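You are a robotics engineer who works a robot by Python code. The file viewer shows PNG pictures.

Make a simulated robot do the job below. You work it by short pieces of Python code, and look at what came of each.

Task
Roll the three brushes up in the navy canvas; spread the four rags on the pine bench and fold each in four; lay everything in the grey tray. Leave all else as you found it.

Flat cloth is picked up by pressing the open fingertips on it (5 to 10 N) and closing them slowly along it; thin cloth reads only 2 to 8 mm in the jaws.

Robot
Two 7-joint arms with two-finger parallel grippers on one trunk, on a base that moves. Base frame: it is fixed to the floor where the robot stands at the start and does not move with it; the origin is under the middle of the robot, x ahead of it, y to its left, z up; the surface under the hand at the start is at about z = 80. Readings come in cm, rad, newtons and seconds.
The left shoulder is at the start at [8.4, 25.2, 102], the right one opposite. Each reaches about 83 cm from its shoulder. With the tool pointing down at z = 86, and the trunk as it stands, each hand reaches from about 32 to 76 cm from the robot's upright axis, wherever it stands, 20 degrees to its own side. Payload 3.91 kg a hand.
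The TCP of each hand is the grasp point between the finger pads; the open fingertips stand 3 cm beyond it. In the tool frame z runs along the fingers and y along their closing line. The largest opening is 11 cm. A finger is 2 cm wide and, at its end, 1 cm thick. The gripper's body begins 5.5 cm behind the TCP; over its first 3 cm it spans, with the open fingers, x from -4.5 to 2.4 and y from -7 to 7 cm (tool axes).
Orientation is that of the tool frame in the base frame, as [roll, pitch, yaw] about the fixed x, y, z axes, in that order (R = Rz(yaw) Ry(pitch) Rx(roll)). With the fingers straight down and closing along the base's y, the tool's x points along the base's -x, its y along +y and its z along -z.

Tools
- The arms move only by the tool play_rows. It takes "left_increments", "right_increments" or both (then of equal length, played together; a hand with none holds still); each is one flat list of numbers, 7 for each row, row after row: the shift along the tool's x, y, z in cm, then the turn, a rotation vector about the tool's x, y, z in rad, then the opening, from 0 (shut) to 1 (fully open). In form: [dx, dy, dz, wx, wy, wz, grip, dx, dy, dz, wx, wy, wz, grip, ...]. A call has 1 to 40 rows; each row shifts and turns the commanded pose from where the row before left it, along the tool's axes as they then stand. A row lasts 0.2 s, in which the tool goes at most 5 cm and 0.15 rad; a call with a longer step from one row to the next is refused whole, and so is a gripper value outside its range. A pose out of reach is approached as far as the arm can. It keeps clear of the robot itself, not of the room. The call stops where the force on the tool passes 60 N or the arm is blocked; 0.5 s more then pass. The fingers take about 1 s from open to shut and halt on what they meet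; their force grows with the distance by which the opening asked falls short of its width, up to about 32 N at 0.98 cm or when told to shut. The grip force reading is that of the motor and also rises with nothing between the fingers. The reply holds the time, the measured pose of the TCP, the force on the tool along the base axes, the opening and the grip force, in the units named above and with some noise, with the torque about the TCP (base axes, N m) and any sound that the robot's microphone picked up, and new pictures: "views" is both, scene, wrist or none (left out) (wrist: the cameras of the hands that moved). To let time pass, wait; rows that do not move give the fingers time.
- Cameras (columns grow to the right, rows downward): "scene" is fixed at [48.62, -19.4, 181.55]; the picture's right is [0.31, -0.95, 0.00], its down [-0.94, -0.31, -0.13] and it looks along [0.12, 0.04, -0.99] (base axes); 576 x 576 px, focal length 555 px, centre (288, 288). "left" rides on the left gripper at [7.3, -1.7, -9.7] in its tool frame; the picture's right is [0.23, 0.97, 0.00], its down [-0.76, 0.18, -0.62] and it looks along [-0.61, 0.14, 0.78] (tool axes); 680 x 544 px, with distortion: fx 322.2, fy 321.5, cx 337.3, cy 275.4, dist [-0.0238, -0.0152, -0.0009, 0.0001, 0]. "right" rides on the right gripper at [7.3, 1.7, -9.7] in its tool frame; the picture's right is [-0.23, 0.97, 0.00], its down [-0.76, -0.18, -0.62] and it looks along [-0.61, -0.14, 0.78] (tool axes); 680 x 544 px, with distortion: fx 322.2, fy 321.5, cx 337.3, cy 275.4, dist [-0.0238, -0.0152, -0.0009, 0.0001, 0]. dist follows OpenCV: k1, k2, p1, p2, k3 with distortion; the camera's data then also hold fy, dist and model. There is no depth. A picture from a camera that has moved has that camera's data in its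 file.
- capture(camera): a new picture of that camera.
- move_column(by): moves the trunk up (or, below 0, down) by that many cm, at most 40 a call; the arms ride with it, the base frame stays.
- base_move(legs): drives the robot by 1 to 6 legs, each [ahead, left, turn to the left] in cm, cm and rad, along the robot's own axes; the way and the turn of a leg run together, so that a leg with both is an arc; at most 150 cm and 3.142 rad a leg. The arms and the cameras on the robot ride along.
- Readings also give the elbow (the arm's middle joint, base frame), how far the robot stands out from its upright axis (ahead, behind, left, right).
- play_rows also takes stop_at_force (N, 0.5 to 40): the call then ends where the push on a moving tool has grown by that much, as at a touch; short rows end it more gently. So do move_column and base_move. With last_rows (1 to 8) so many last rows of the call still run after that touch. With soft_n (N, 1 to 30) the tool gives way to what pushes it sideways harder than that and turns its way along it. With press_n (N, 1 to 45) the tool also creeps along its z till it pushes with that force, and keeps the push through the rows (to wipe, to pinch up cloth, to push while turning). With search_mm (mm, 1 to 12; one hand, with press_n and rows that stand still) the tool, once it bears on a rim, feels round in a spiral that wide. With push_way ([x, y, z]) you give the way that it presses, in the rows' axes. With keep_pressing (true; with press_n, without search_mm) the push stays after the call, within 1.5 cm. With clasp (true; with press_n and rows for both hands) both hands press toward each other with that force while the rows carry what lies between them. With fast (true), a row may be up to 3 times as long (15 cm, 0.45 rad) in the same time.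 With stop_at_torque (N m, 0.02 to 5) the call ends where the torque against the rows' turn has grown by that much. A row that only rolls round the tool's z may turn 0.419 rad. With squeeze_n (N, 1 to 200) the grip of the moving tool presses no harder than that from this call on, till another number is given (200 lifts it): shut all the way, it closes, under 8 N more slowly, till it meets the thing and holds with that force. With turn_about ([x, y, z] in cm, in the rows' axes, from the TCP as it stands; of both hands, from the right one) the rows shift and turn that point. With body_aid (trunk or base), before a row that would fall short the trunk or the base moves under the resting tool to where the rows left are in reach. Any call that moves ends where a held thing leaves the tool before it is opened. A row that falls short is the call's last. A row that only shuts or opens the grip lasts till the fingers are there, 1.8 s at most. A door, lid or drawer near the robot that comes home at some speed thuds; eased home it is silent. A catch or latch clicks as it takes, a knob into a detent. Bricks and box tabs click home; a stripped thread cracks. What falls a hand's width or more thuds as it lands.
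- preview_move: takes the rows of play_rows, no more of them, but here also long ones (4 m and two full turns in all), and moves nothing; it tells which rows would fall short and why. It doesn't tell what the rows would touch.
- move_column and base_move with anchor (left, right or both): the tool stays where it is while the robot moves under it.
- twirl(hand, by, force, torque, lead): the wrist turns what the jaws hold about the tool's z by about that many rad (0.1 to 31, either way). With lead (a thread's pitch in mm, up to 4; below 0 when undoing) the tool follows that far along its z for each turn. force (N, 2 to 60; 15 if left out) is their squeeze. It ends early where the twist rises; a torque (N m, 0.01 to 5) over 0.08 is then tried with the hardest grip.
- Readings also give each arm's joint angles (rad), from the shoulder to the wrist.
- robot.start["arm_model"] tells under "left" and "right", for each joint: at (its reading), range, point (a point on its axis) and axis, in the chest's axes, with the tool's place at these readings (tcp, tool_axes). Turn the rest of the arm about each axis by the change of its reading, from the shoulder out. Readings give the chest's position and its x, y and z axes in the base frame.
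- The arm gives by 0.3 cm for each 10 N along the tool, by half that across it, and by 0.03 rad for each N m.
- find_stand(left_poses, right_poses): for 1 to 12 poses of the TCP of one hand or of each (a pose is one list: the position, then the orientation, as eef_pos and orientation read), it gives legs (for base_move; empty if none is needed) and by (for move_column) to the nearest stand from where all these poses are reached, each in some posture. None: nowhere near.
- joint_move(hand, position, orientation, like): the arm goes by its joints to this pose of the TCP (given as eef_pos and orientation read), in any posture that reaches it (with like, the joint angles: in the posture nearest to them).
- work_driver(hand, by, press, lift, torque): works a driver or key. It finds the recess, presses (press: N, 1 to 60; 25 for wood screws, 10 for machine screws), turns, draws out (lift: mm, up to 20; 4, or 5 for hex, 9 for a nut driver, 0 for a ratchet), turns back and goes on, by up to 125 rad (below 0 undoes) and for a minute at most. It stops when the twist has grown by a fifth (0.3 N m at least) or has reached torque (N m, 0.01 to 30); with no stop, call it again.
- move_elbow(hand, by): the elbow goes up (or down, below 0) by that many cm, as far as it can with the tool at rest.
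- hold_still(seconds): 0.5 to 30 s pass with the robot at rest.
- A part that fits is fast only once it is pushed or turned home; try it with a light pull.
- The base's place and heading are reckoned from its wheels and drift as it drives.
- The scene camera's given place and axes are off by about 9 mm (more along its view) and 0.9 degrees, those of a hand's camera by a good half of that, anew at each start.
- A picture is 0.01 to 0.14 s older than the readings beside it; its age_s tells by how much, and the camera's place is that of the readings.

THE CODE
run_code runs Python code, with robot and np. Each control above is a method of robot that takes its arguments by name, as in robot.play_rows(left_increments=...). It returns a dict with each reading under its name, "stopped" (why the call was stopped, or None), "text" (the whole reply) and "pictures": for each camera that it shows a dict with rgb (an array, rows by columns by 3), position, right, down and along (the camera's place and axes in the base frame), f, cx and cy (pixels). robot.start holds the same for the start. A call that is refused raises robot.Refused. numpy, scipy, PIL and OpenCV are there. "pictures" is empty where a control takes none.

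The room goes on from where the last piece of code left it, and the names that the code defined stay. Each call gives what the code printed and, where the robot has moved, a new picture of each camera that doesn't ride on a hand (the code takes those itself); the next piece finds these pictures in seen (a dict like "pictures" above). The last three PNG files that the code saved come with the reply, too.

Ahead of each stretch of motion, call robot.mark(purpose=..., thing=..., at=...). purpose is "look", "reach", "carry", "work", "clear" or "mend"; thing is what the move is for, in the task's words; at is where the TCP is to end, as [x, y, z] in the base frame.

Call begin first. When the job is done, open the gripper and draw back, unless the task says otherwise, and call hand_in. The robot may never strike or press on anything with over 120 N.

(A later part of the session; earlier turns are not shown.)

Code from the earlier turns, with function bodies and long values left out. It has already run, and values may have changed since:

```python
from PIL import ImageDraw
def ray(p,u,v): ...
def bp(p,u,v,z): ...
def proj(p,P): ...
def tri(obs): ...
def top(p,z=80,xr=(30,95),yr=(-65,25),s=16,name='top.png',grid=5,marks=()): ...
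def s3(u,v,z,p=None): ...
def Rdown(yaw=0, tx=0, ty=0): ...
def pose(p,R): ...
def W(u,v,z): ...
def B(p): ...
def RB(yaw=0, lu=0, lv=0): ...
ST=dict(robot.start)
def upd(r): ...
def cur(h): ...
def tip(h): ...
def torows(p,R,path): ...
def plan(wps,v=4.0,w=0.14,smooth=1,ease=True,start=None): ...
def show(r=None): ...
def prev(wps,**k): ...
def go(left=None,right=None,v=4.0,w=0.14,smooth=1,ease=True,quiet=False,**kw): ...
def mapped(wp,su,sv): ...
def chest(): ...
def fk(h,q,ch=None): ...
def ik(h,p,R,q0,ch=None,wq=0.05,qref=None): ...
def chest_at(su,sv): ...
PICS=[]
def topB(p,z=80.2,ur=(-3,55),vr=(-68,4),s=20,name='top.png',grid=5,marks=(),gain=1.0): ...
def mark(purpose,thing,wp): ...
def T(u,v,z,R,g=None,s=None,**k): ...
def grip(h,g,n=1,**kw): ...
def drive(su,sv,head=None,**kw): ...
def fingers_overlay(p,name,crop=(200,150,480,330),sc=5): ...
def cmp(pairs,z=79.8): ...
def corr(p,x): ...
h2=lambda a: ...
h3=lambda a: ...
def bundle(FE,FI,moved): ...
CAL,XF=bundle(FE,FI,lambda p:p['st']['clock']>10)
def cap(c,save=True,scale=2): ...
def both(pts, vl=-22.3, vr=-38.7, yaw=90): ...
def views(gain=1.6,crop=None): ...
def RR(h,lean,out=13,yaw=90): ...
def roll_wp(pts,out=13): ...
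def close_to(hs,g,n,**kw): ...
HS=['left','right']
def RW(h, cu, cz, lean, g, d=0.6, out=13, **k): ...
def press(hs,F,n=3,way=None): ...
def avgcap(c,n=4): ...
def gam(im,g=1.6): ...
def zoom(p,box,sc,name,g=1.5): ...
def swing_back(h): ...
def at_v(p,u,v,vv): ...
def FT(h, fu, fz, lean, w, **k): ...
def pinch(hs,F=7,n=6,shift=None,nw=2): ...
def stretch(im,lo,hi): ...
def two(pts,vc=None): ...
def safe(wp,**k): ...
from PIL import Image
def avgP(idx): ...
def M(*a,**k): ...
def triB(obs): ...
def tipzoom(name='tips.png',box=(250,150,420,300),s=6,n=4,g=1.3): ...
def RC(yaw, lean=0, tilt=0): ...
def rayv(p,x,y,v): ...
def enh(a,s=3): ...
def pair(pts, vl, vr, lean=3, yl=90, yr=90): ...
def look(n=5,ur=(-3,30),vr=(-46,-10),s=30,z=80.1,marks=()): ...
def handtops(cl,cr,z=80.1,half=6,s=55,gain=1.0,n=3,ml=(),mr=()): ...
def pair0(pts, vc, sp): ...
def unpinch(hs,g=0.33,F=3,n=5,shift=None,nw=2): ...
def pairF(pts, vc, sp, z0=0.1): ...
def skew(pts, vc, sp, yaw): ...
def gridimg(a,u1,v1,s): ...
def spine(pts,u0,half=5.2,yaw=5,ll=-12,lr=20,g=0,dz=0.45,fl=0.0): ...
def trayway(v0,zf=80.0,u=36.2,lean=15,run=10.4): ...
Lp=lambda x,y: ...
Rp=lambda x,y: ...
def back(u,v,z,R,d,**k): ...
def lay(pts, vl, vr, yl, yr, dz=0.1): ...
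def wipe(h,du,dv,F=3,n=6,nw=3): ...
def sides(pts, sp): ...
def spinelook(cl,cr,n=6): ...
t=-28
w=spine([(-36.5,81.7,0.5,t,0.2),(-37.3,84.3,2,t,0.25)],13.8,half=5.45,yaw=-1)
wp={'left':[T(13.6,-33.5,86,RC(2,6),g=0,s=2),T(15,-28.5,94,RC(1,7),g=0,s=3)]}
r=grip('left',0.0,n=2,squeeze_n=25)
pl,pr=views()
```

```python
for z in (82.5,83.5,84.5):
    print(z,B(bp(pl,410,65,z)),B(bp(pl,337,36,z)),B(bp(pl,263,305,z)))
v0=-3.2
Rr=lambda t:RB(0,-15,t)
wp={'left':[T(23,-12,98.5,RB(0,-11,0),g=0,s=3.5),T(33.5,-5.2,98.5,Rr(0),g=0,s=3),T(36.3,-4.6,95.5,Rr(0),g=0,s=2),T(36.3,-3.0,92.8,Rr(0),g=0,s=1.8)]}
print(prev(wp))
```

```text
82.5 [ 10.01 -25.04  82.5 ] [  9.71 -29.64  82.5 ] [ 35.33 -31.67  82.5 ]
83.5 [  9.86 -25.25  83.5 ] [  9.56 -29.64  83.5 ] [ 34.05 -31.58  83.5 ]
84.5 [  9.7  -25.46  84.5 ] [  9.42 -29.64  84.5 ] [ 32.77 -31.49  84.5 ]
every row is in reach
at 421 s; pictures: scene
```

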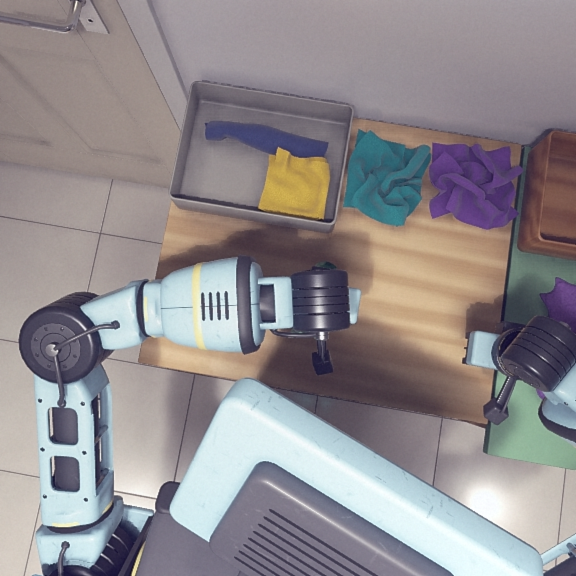

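```python
wp={'left':[T(23,-12,98.5,RB(0,-11,0),g=0,s=3.5),T(33.5,-5.2,98.5,Rr(0),g=0,s=3),T(36.4,-4.6,95.5,Rr(0),g=0,s=2),T(36.4,-3.3,92.8,Rr(0),g=0,s=1.8),
 T(36.4,-3.5,90.3,Rr(-4),g=0,s=1.5),T(36.4,-7,87.6,Rr(-8),g=0,s=2),T(36.4,-11,83.6,Rr(-8),g=0,s=1.8),T(36.4,-12.9,81.9,Rr(-5),g=0,s=1)]}
mark('carry','green rag',wp['left'][-1])
safe(wp)
pl,pr=views()
look(ur=(26,54),vr=(-32,4),s=28)
```

```text
L tip [ 36.33 -12.88  81.93] F [-0.2, 0.2, 0.2] w 0.39 gf 31.9 q [ 2.26  0.27 -1.71  0.95 -1.67  1.37 -2.44] elb [  5.   2. 104.]
R tip [ 11.1  -56.    90.97] F [-0.1, 0.2, -0.3] w 2.75 gf 0.1 q [ 2.29  0.95 -1.36  1.96  1.75 -1.82  1.04] elb [ -6. -80. 105.]
t 427.1 stopped None
  > left joints allow a turn about the tool's z of: [0.524, -5.411]
at 427 s; pictures: scene, hands.png, top.png
```

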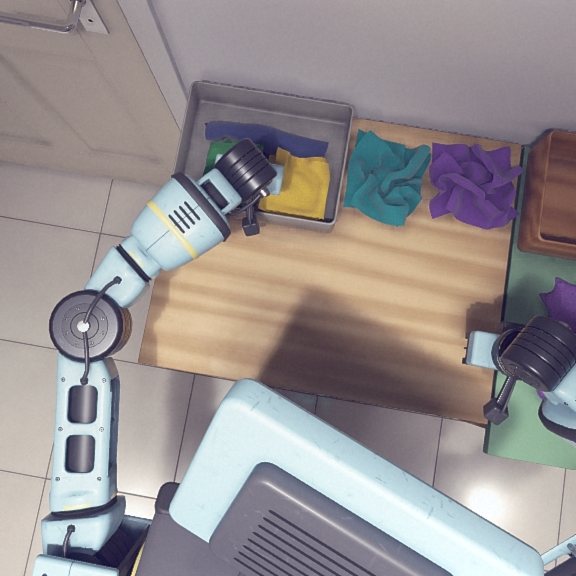

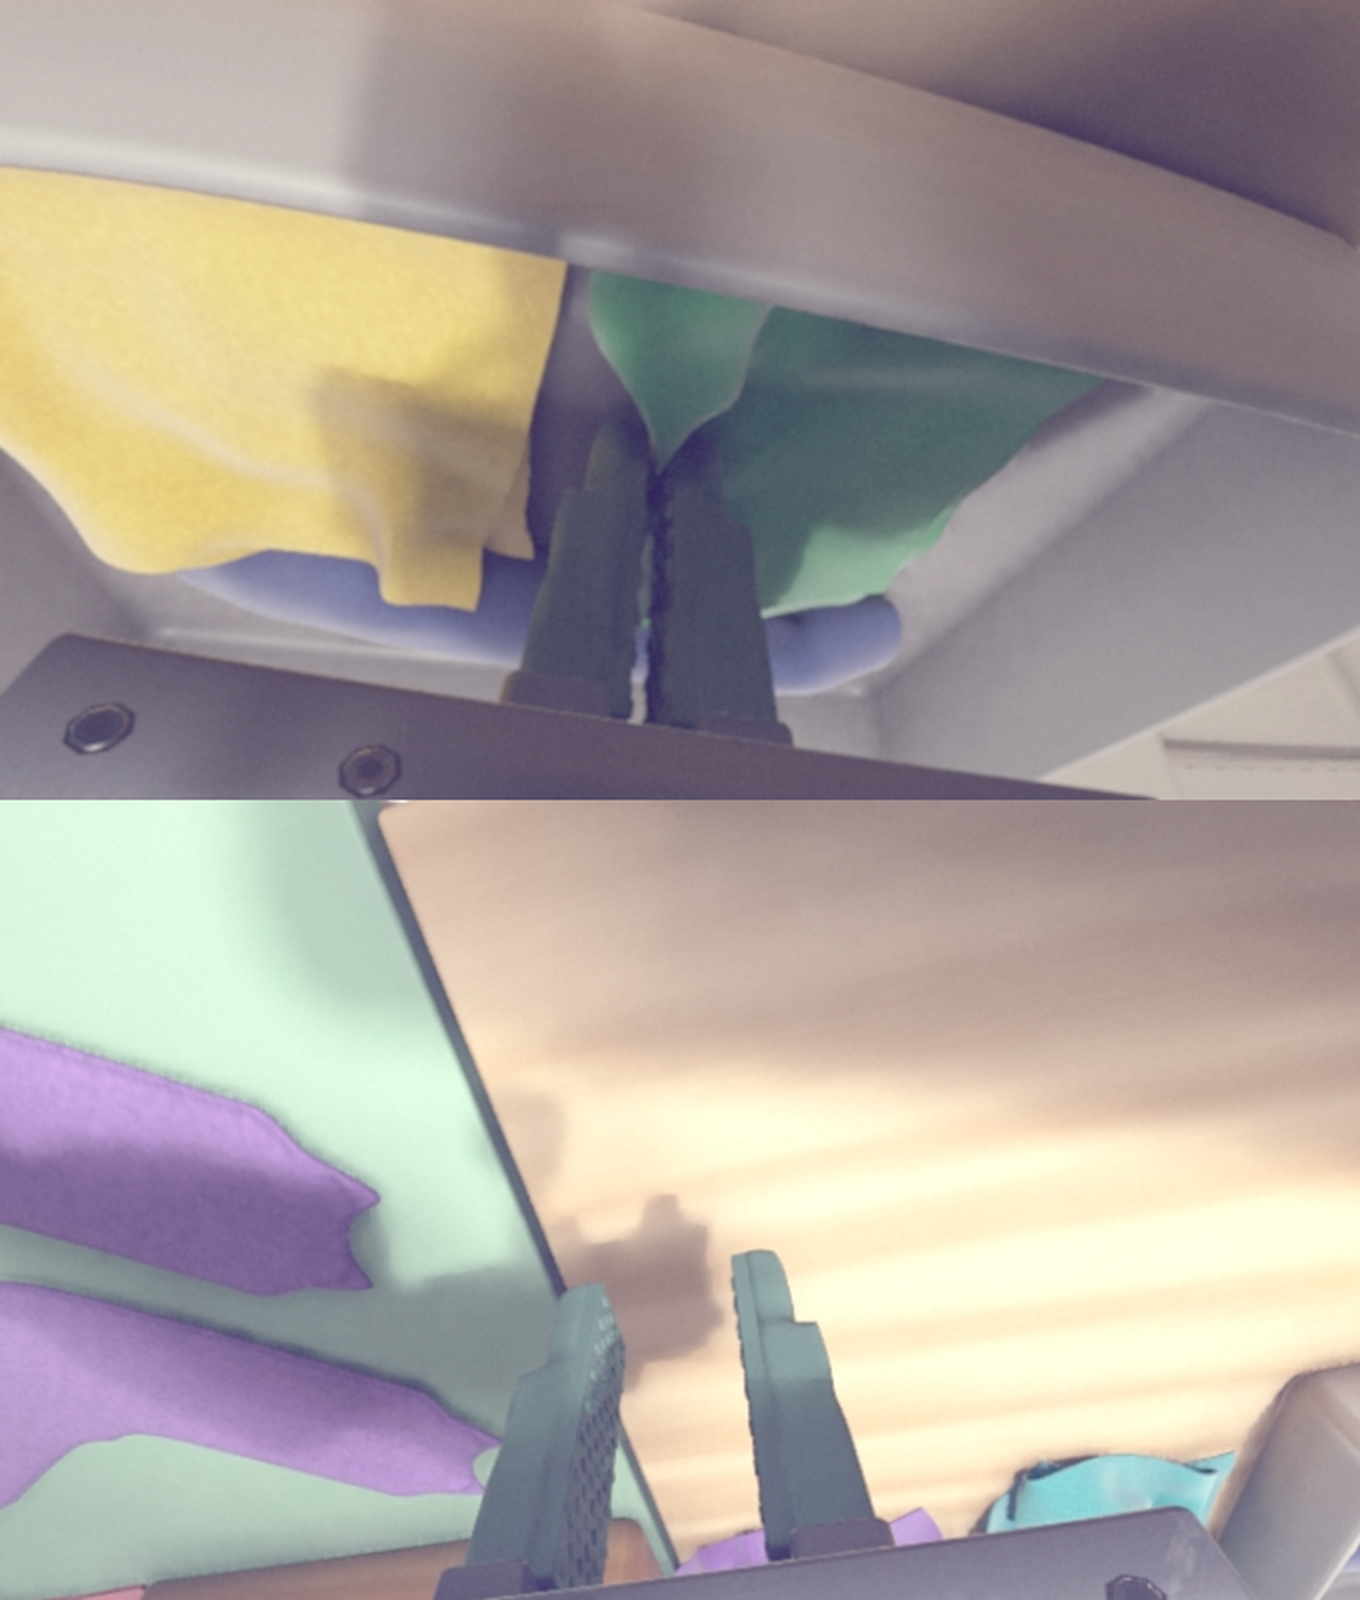

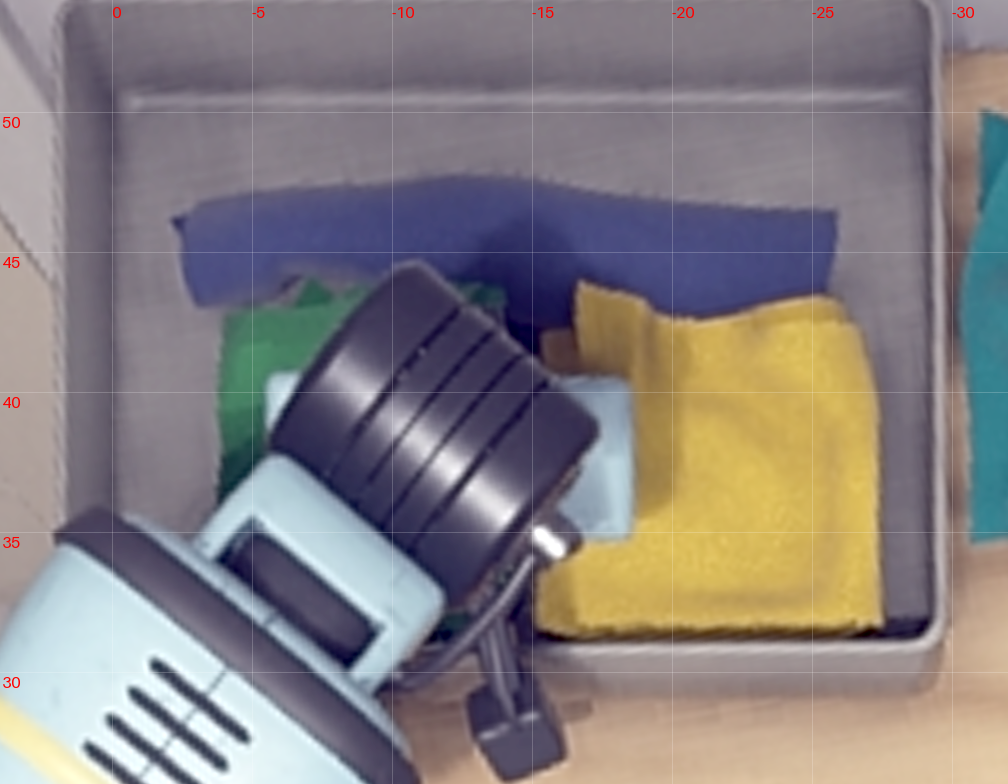

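```python
ps=avgcap('scene',12)
im=topB(ps,80.3,(28,54),(-66,-26),36,None)
a=im.astype(float); a=np.clip((a-20)/(190-20),0,1)**0.9
Image.fromarray(gridimg((a*255).astype('uint8'),54,-26,36)).save('top.png')
print(len(PICS))
for i,p in enumerate(PICS):
    if p['cam']!='scene':
        q=corr(p,CAL[p['cam']]); uv=proj(q,W(34,-37,80.5)); d=np.linalg.norm(np.array(q['position'])-W(34,-37,80.5))
        if 30<uv[0]<650 and 10<uv[1]<320 and d<27: print(i,p['cam'],uv.round(0),round(d,1),B(np.array(q['position'])).round(0))
```

```text
667
238 right [155. 313.] 20.7 [ 21. -48.  93.]
256 right [155. 313.] 20.7 [ 21. -48.  93.]
257 right [155. 313.] 20.7 [ 21. -48.  93.]
258 right [155. 313.] 20.7 [ 21. -48.  93.]
259 right [155. 313.] 20.7 [ 21. -48.  93.]
266 right [175. 311.] 19.7 [ 23. -48.  92.]
273 right [179. 248.] 25.4 [ 20. -47.  99.]
576 right [ 31. 240.] 26.9 [ 14. -44.  97.]
577 right [ 31. 240.] 26.9 [ 14. -44.  97.]
578 right [ 31. 240.] 26.9 [ 14. -44.  97.]
580 right [ 31. 240.] 26.9 [ 14. -44.  97.]
at 427 s; pictures: top.png
```

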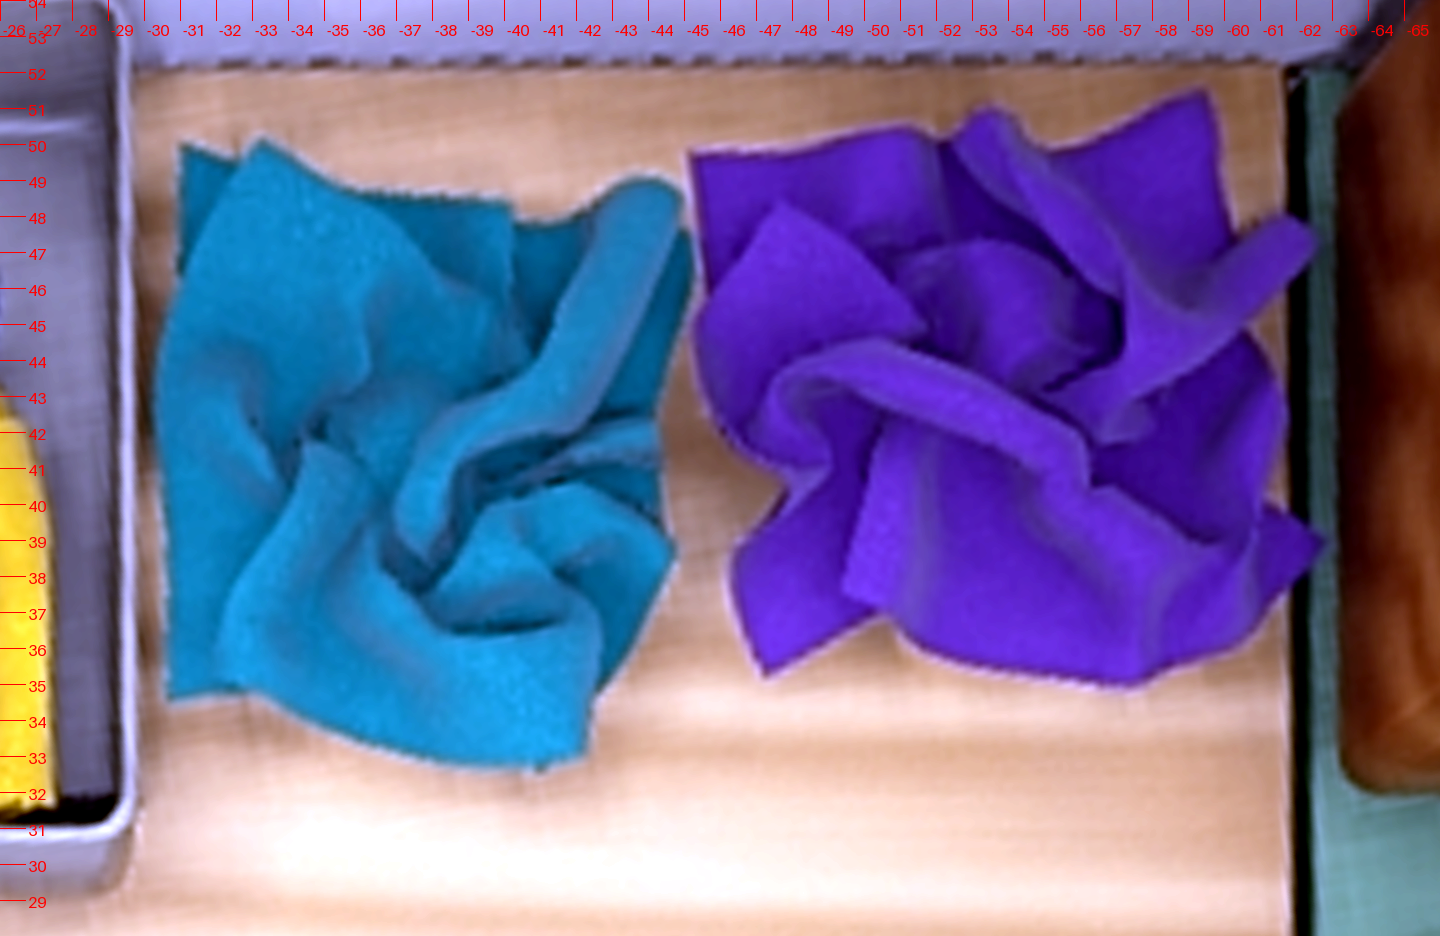

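```python
ims=[]
def stackpics(ids):
    p=dict(PICS[ids[0]]); p['rgb']=np.mean([PICS[i]['rgb'] for i in ids],0).round().astype('uint8'); return corr(p,CAL[p['cam']])
pa=stackpics([238,256,257,258,259]); pb=stackpics([273]); pc=stackpics([266])
enh(pa['rgb'][200:420,20:330],4.5).save('a.png'); enh(pb['rgb'][150:370,20:330],4.5).save('b.png')
cand=[]
for i,p in enumerate(PICS):
    if p['cam']!='scene':
        q=corr(p,CAL[p['cam']]); uv=proj(q,W(34,-37,80.5)); d=np.linalg.norm(np.array(q['position'])-W(34,-37,80.5))
        if 0<uv[0]<680 and 0<uv[1]<370 and d<33: cand.append((i,p['cam'],uv.round(0).tolist(),round(d,1),B(np.array(q['position'])).round(0).tolist()))
last=None
for c in cand:
    if c[1:]!=last: print(c)
    last=c[1:]
```

```text
(4, 'left', [151.0, 311.0], np.float64(32.2), [11.0, -25.0, 100.0])
(83, 'right', [91.0, 324.0], np.float64(22.9), [17.0, -47.0, 93.0])
(99, 'right', [82.0, 329.0], np.float64(22.6), [17.0, -47.0, 92.0])
(238, 'right', [155.0, 313.0], np.float64(20.7), [21.0, -48.0, 93.0])
(266, 'right', [175.0, 311.0], np.float64(19.7), [23.0, -48.0, 92.0])
(273, 'right', [179.0, 248.0], np.float64(25.4), [20.0, -47.0, 99.0])
(320, 'right', [373.0, 360.0], np.float64(21.1), [17.0, -35.0, 93.0])
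(344, 'left', [15.0, 272.0], np.float64(28.8), [17.0, -19.0, 96.0])
(347, 'right', [374.0, 327.0], np.float64(23.2), [17.0, -35.0, 96.0])
(384, 'left', [3.0, 338.0], np.float64(30.0), [12.0, -21.0, 94.0])
(392, 'right', [369.0, 348.0], np.float64(29.1), [11.0, -36.0, 99.0])
(469, 'left', [201.0, 307.0], np.float64(32.2), [16.0, -31.0, 106.0])
(512, 'left', [17.0, 120.0], np.float64(16.7), [26.0, -27.0, 92.0])
(576, 'right', [31.0, 240.0], np.float64(26.9), [14.0, -44.0, 97.0])
at 427 s; pictures: a.png, b.png
```

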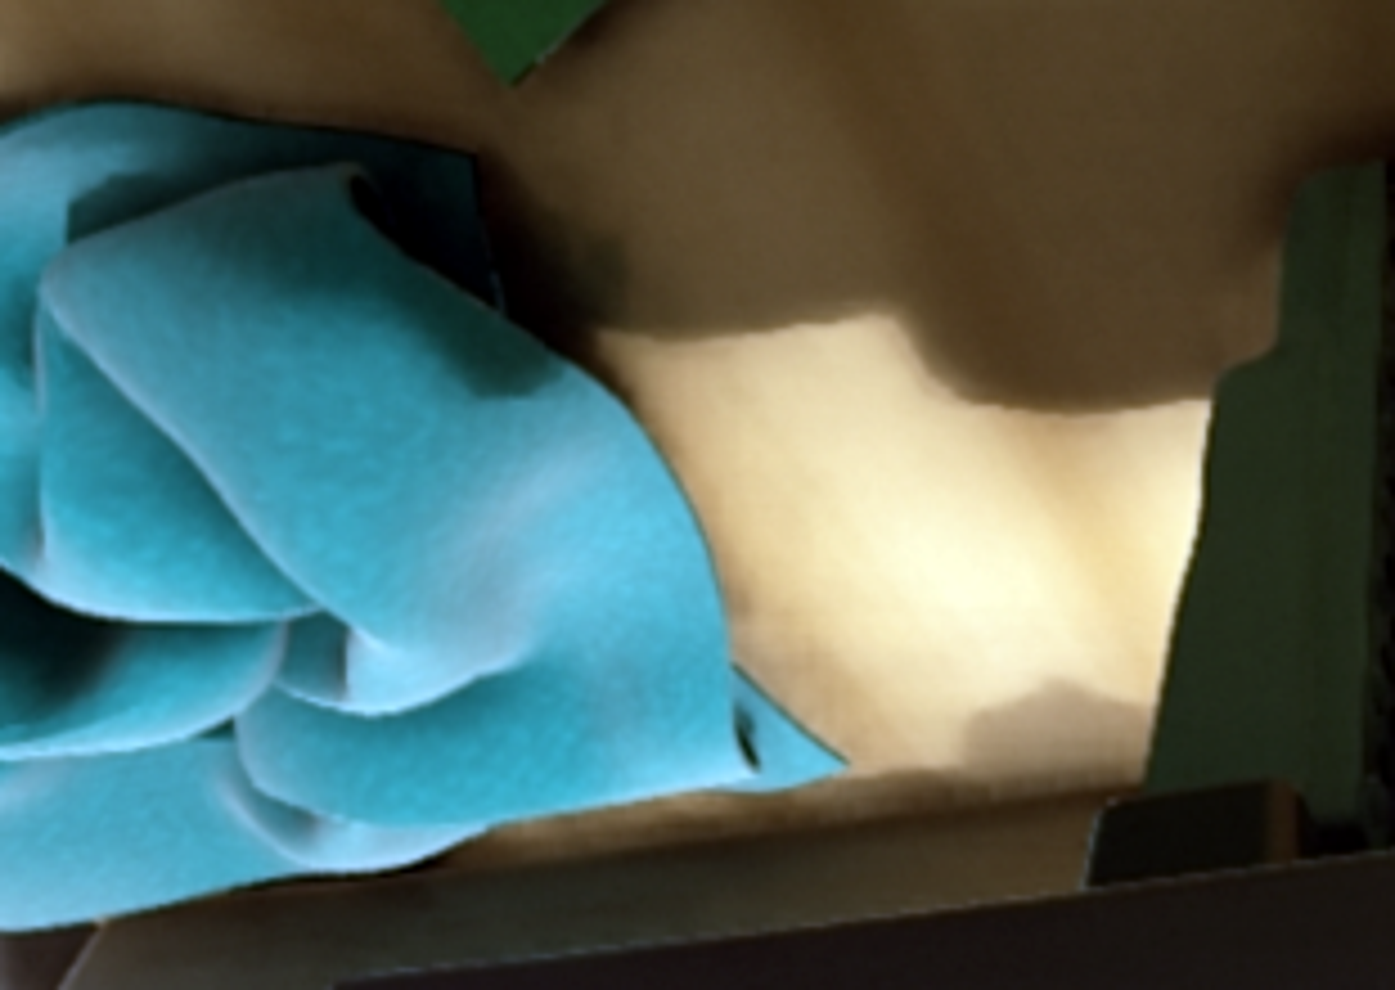

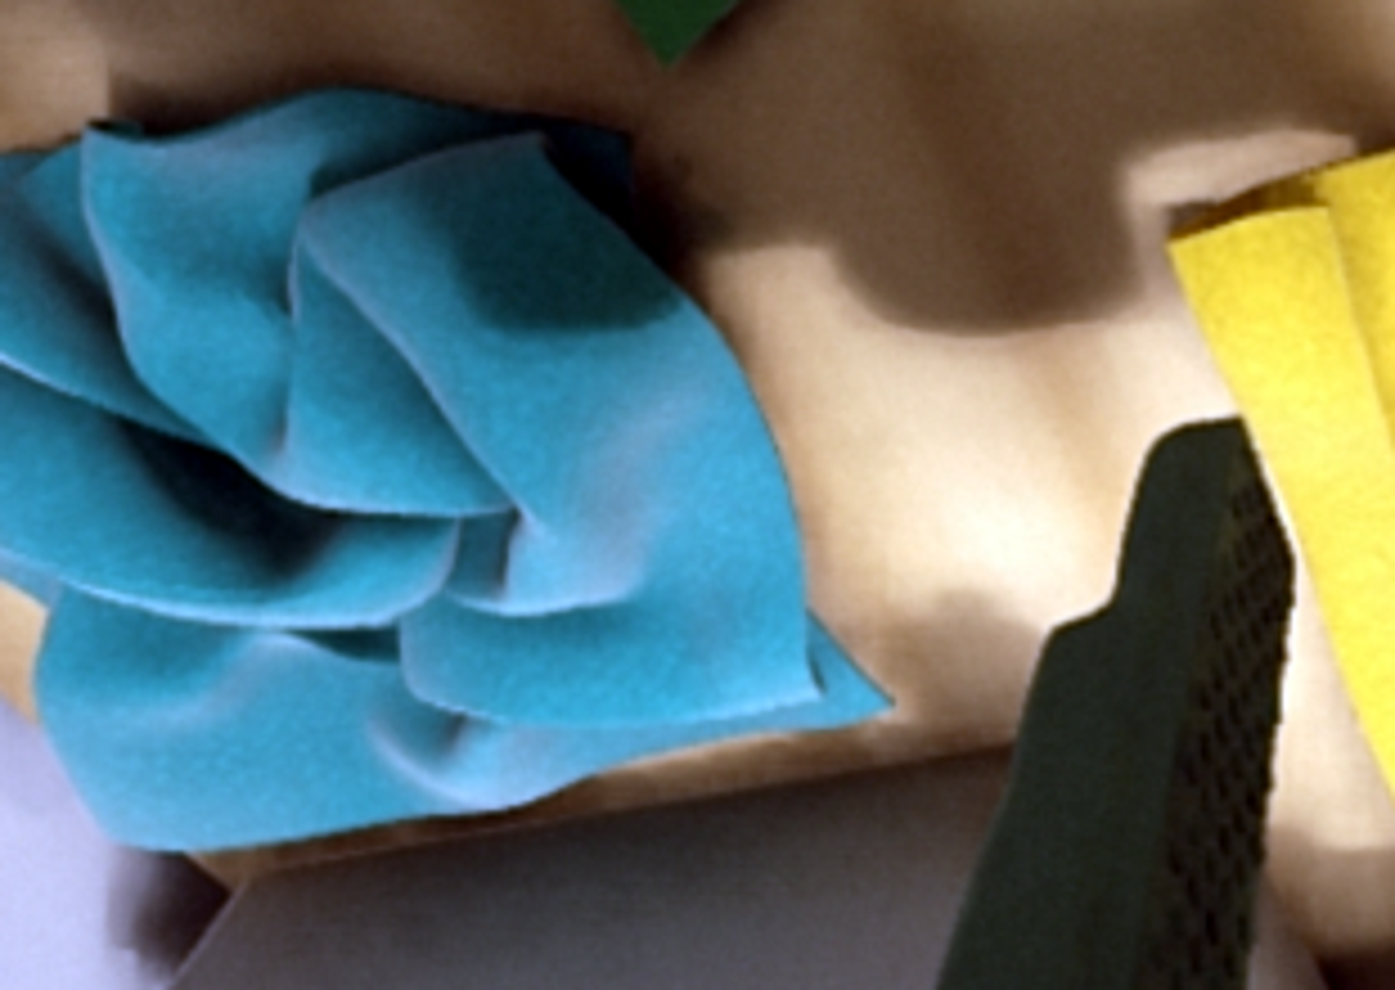

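```python
print('C2',B(bp(pa,125.6,234.9,80.1)),B(bp(pb,160,180,80.1)))
print('right edge',[B(bp(pa,20+x/4.5,200+y/4.5,80.1)).round(1) for x,y in[(330,128),(200,108),(110,100)]])
def spix(p,u,v,z=80.3): return proj(p,W(u,v,z))
s1=spix(ps,32.7,-41.0)
print('fold',triB([(pa,98.2,237.8),(pb,140,180),(ps,*s1)]))
print('C1',B(bp(pa,20+848/4.5,200+765/4.5,80.1)),B(bp(pb,20+893/4.5,150+708/4.5,80.1)))
print({k:ST[k] for k in ST if k.startswith(('stands','trunk','robot x','chest'))})
wp={'left':[T(36.3,-13.2,81.9,Rr(-5),g=.15,n=3),T(35.5,-13.5,85.5,Rr(-4),g=.2,s=2),T(32,-14,91,RB(5,-13,0),g=.25,s=3),T(22,-20,92,RB(45,0,5),g=.31)],
    'right':[None,None,T(18,-53,91,RC(15,8),g=.31),T(33,-45,86,RC(66,22),g=.31)]}
print(prev(wp))
print(prev({'right':[T(33,-45,86,RC(66,22),g=.31),T(35.2,-43.2,80,RC(66,22),g=.31)]}))
```

```text
C2 [ 32.55 -41.76  80.1 ] [ 32.64 -41.72  80.1 ]
right edge [array([ 33.8, -42.4,  80.1]), array([ 35. , -43. ,  80.1]), array([ 35.9, -43.3,  80.1])]
fold (array([ 33.37, -41.74,  80.25]), [0.46, 0.49, 0.95])
C1 [ 34.31 -30.48  80.1 ] [ 34.44 -30.34  80.1 ]
{'trunk travel left (down, up)': [-27.6, 23.8], 'robot x, y, heading': [7.87, -28.41, 0.154], 'stands out': [75.0, 32.0, 39.0, 58.0], 'chest position': [14.59, -27.26, 102.86], 'chest axes': [[0.812, 0.1222, -0.5708], [-0.1488, 0.9889, 0.0], [0.5644, 0.085, 0.8211]]}
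every row is in reach
every row is in reach
at 427 s; pictures: scene
```

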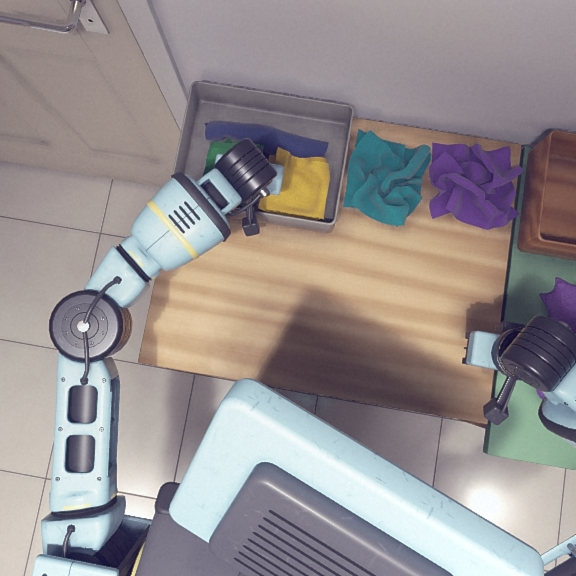

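```python
wp={'left':[T(36.3,-13.2,81.9,Rr(-5),g=.15,n=3),T(35.5,-13.5,85.5,Rr(-4),g=.2,s=2),T(32,-14,91,RB(5,-13,0),g=.25,s=3),T(22,-20,92,RB(45,0,8),g=.31)],
    'right':[None,None,T(17,-53,91,RC(15,8),g=.31),T(33.2,-44.5,85.5,RC(64,22),g=.31)]}
mark('clear','green rag',wp['left'][-1])
safe(wp)
pl,pr=views()
handtops(None,(36,-41),z=80.1,half=8,s=60,gain=1.5,n=5)
look(ur=(26,54),vr=(-48,4),s=26)
```

```text
L tip [ 22.04 -19.99  92.07] F [-0.4, 0.2, 0.0] w 3.44 gf 0.0 q [ 2.41  0.41 -1.56  1.37 -1.3   1.6  -1.38] elb [  3.   6. 109.]
R tip [ 33.1  -44.35  85.44] F [-0.2, 0.0, -0.1] w 3.45 gf 0.1 q [ 2.12  0.46 -1.3   1.09  1.59 -1.43 -0.5 ] elb [  3. -67. 101.]
t 431.0 stopped None
  > left joints allow a turn about the tool's z of: [1.571, -4.712]
  > right joints allow a turn about the tool's z of: [3.491, -2.443]
at 431 s; pictures: scene, hands.png, ht.png, top.png
```

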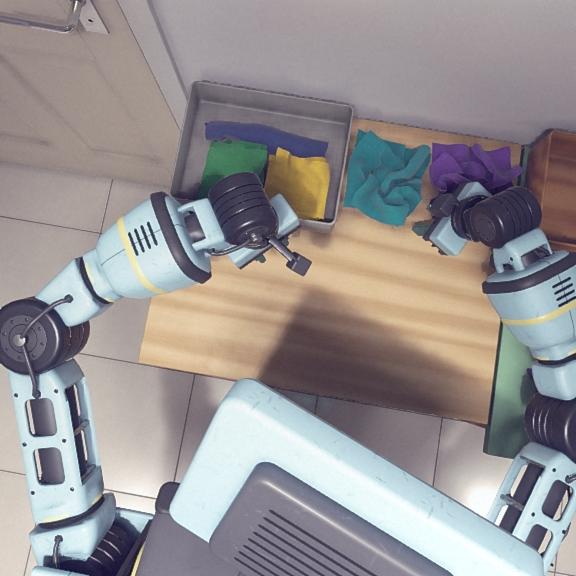

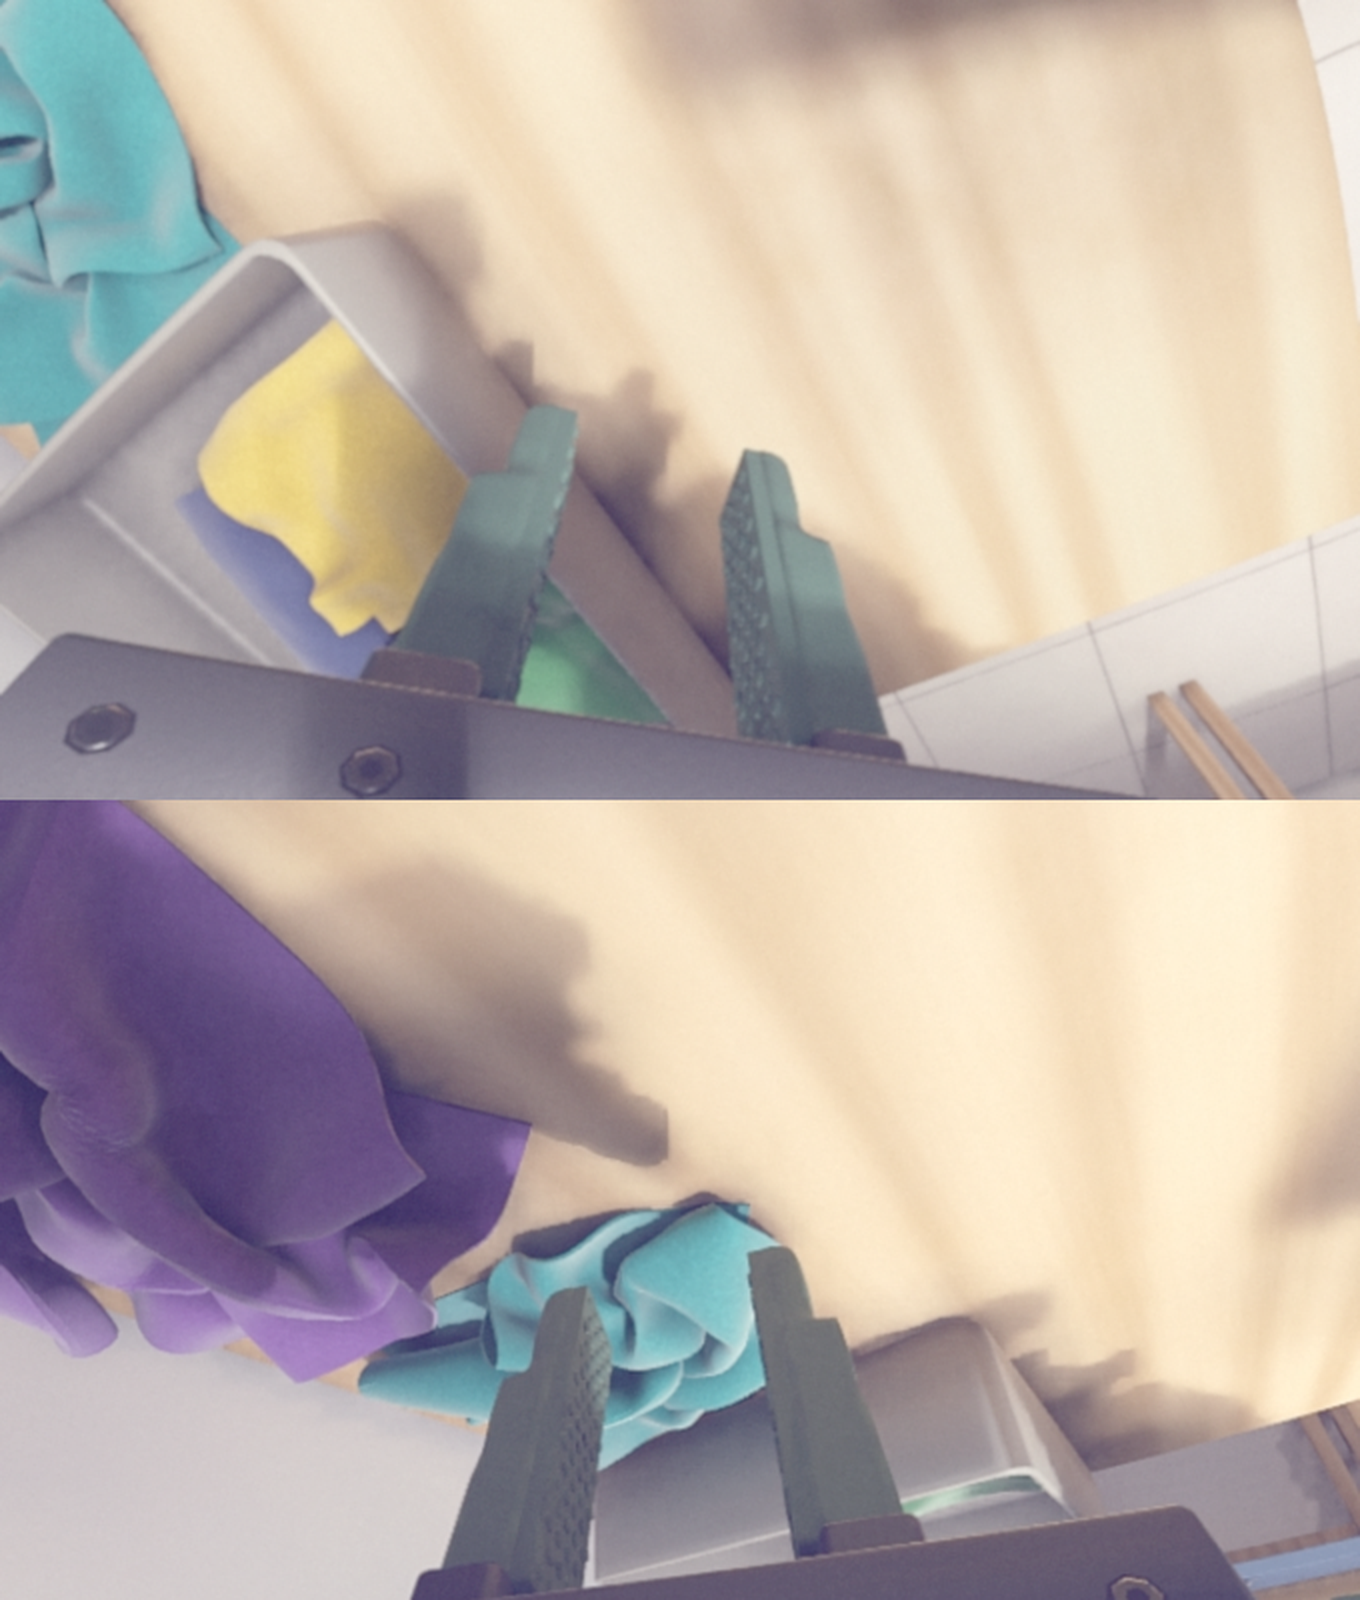

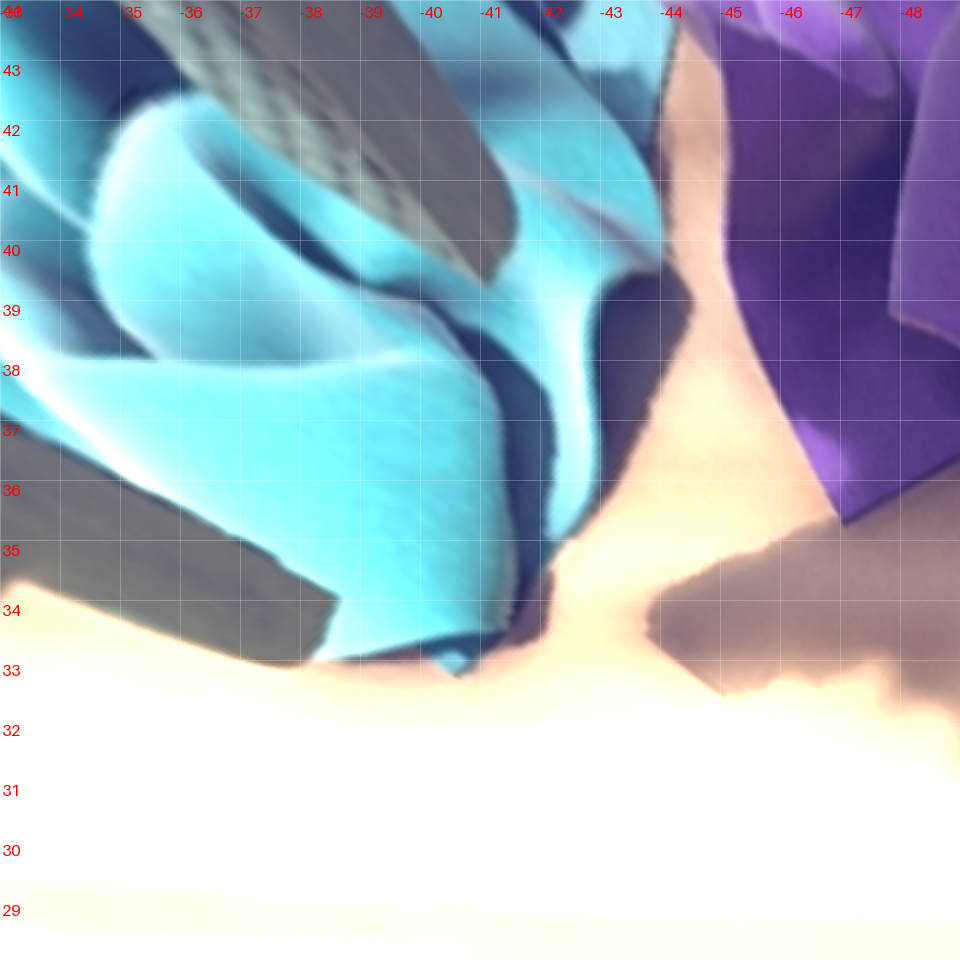

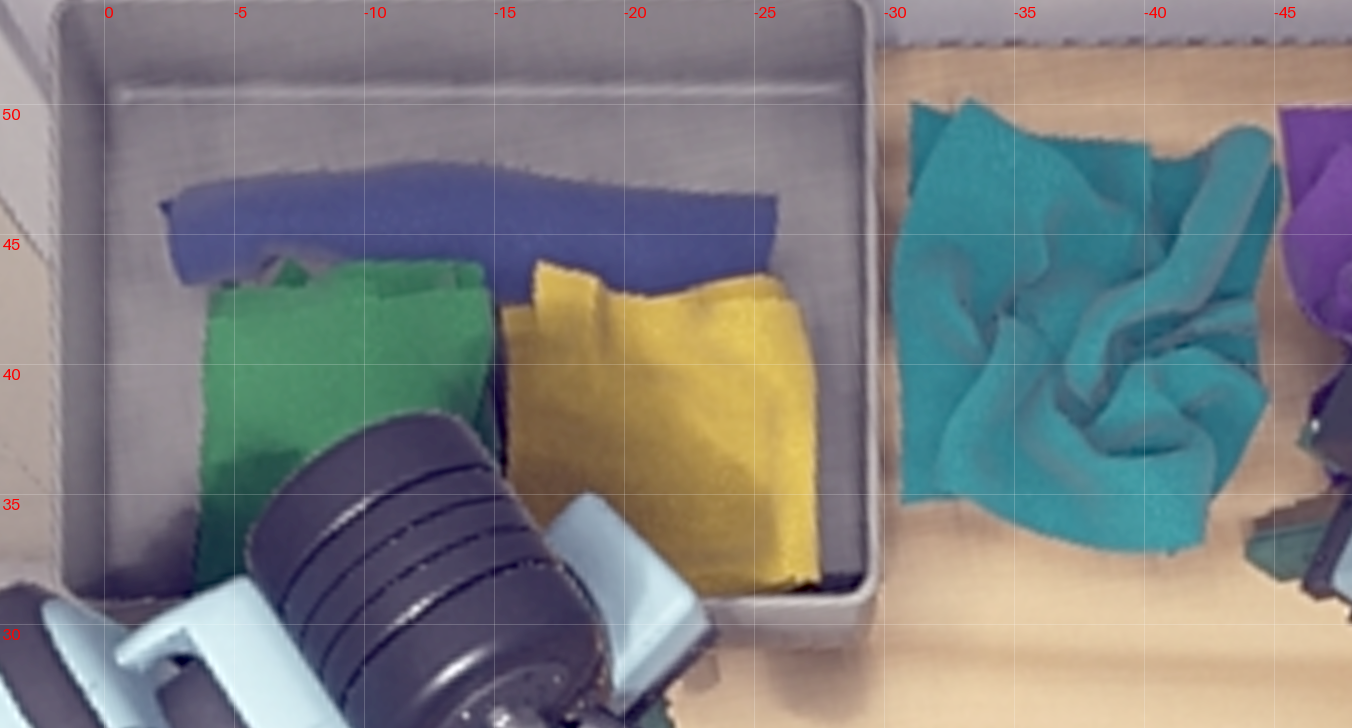

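```python
pr=avgcap('right',8)
box=(215,180,415,300); s=7
I=enh(pr['rgb'][box[1]:box[3],box[0]:box[2]],s); d=ImageDraw.Draw(I)
cam=np.array(ps['position'])
for (u,v) in [(33,-42.3),(35,-42.6),(36.5,-43.6),(38.5,-44.8),(36.3,-42.7)]:
    P0=W(u,v,80.3); pts=[]
    for z in (80,81,82):
        P=cam+(P0-cam)*(z-cam[2])/(P0[2]-cam[2]); x,y=proj(pr,P); pts.append(((x-box[0]+.5)*s,(y-box[1]+.5)*s))
        d.ellipse([pts[-1][0]-3,pts[-1][1]-3,pts[-1][0]+3,pts[-1][1]+3],fill=(255,0,0))
    d.line(pts,fill=(255,0,0)); d.text((pts[0][0],pts[0][1]-18),str((u,v)),fill=(255,0,0),font_size=14)
    print((u,v),B(P))
I.save('a.png')
```

```text
(33, -42.3) [ 32.52 -42.04  82.  ]
(35, -42.6) [ 34.49 -42.33  82.  ]
(36.5, -43.6) [ 35.96 -43.31  82.  ]
(38.5, -44.8) [ 37.93 -44.49  82.  ]
(36.3, -42.7) [ 35.77 -42.43  82.  ]
at 431 s; pictures: a.png
```

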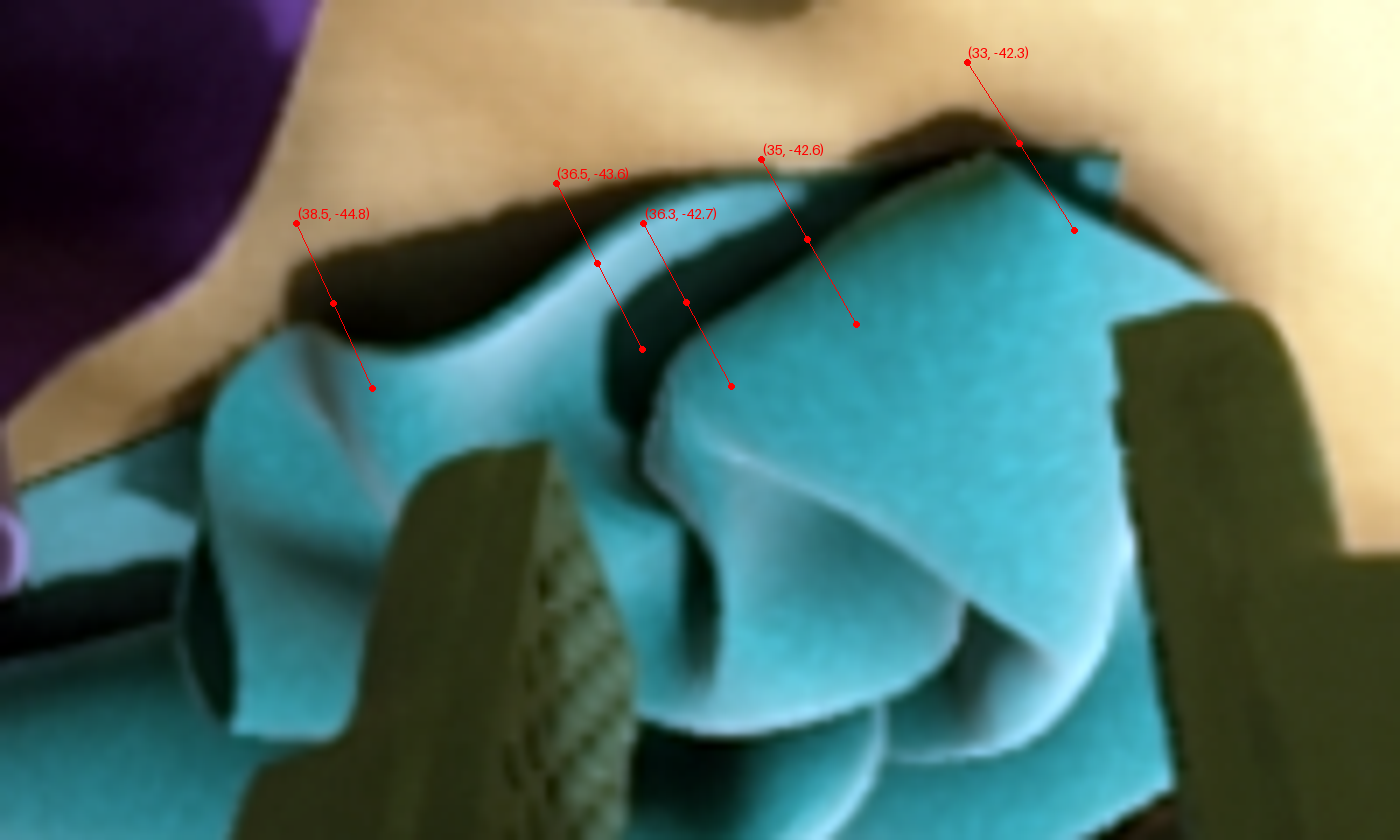

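```python
R=RC(68,20)
wp={'right':[back(38.0,-43.95,80.5,R,3.5,g=.29,s=2.5),T(38.0,-43.95,80.5,R,g=.29,s=1.5)]}
mark('reach','teal rag',wp['right'][-1])
safe(wp,stop_at_force=6)
pr0=cap('right',False)
pinch(['right'],F=5,n=6,nw=2)
pr=cap('right',False)
Image.fromarray(np.vstack([np.array(enh(p['rgb'][120:340,180:500],4)) for p in (pr0,pr)])).save('a.png')
```

```text
L tip [ 22.09 -19.98  92.04] F [-0.5, 0.1, -0.1] w 3.44 gf 0.1 q [ 2.41  0.41 -1.56  1.37 -1.3   1.6  -1.38] elb [  3.   6. 109.]
R tip [ 38.07 -43.95  80.56] F [-0.1, 0.0, 0.1] w 3.15 gf 0.0 q [ 2.1   0.2  -1.29  0.55  1.57 -1.4  -0.86] elb [  5. -58. 100.]
t 434.6 stopped None
  > right joints allow a turn about the tool's z of: [3.84, -2.094]
L tip [ 22.04 -19.98  92.08] F [-0.3, 0.2, 0.3] w 3.44 gf 0.1 q [ 2.41  0.41 -1.56  1.37 -1.3   1.6  -1.38] elb [  3.   6. 109.]
R tip [ 38.02 -43.63  80.08] F [-2.7, -0.3, 5.1] w 0.86 gf 12.2 q [ 2.09  0.17 -1.28  0.51  1.57 -1.41 -0.88] elb [  5. -58. 100.]
t 442.2 stopped None
  > right joints allow a turn about the tool's z of: [3.84, -2.094]
at 442 s; pictures: scene, a.png
```

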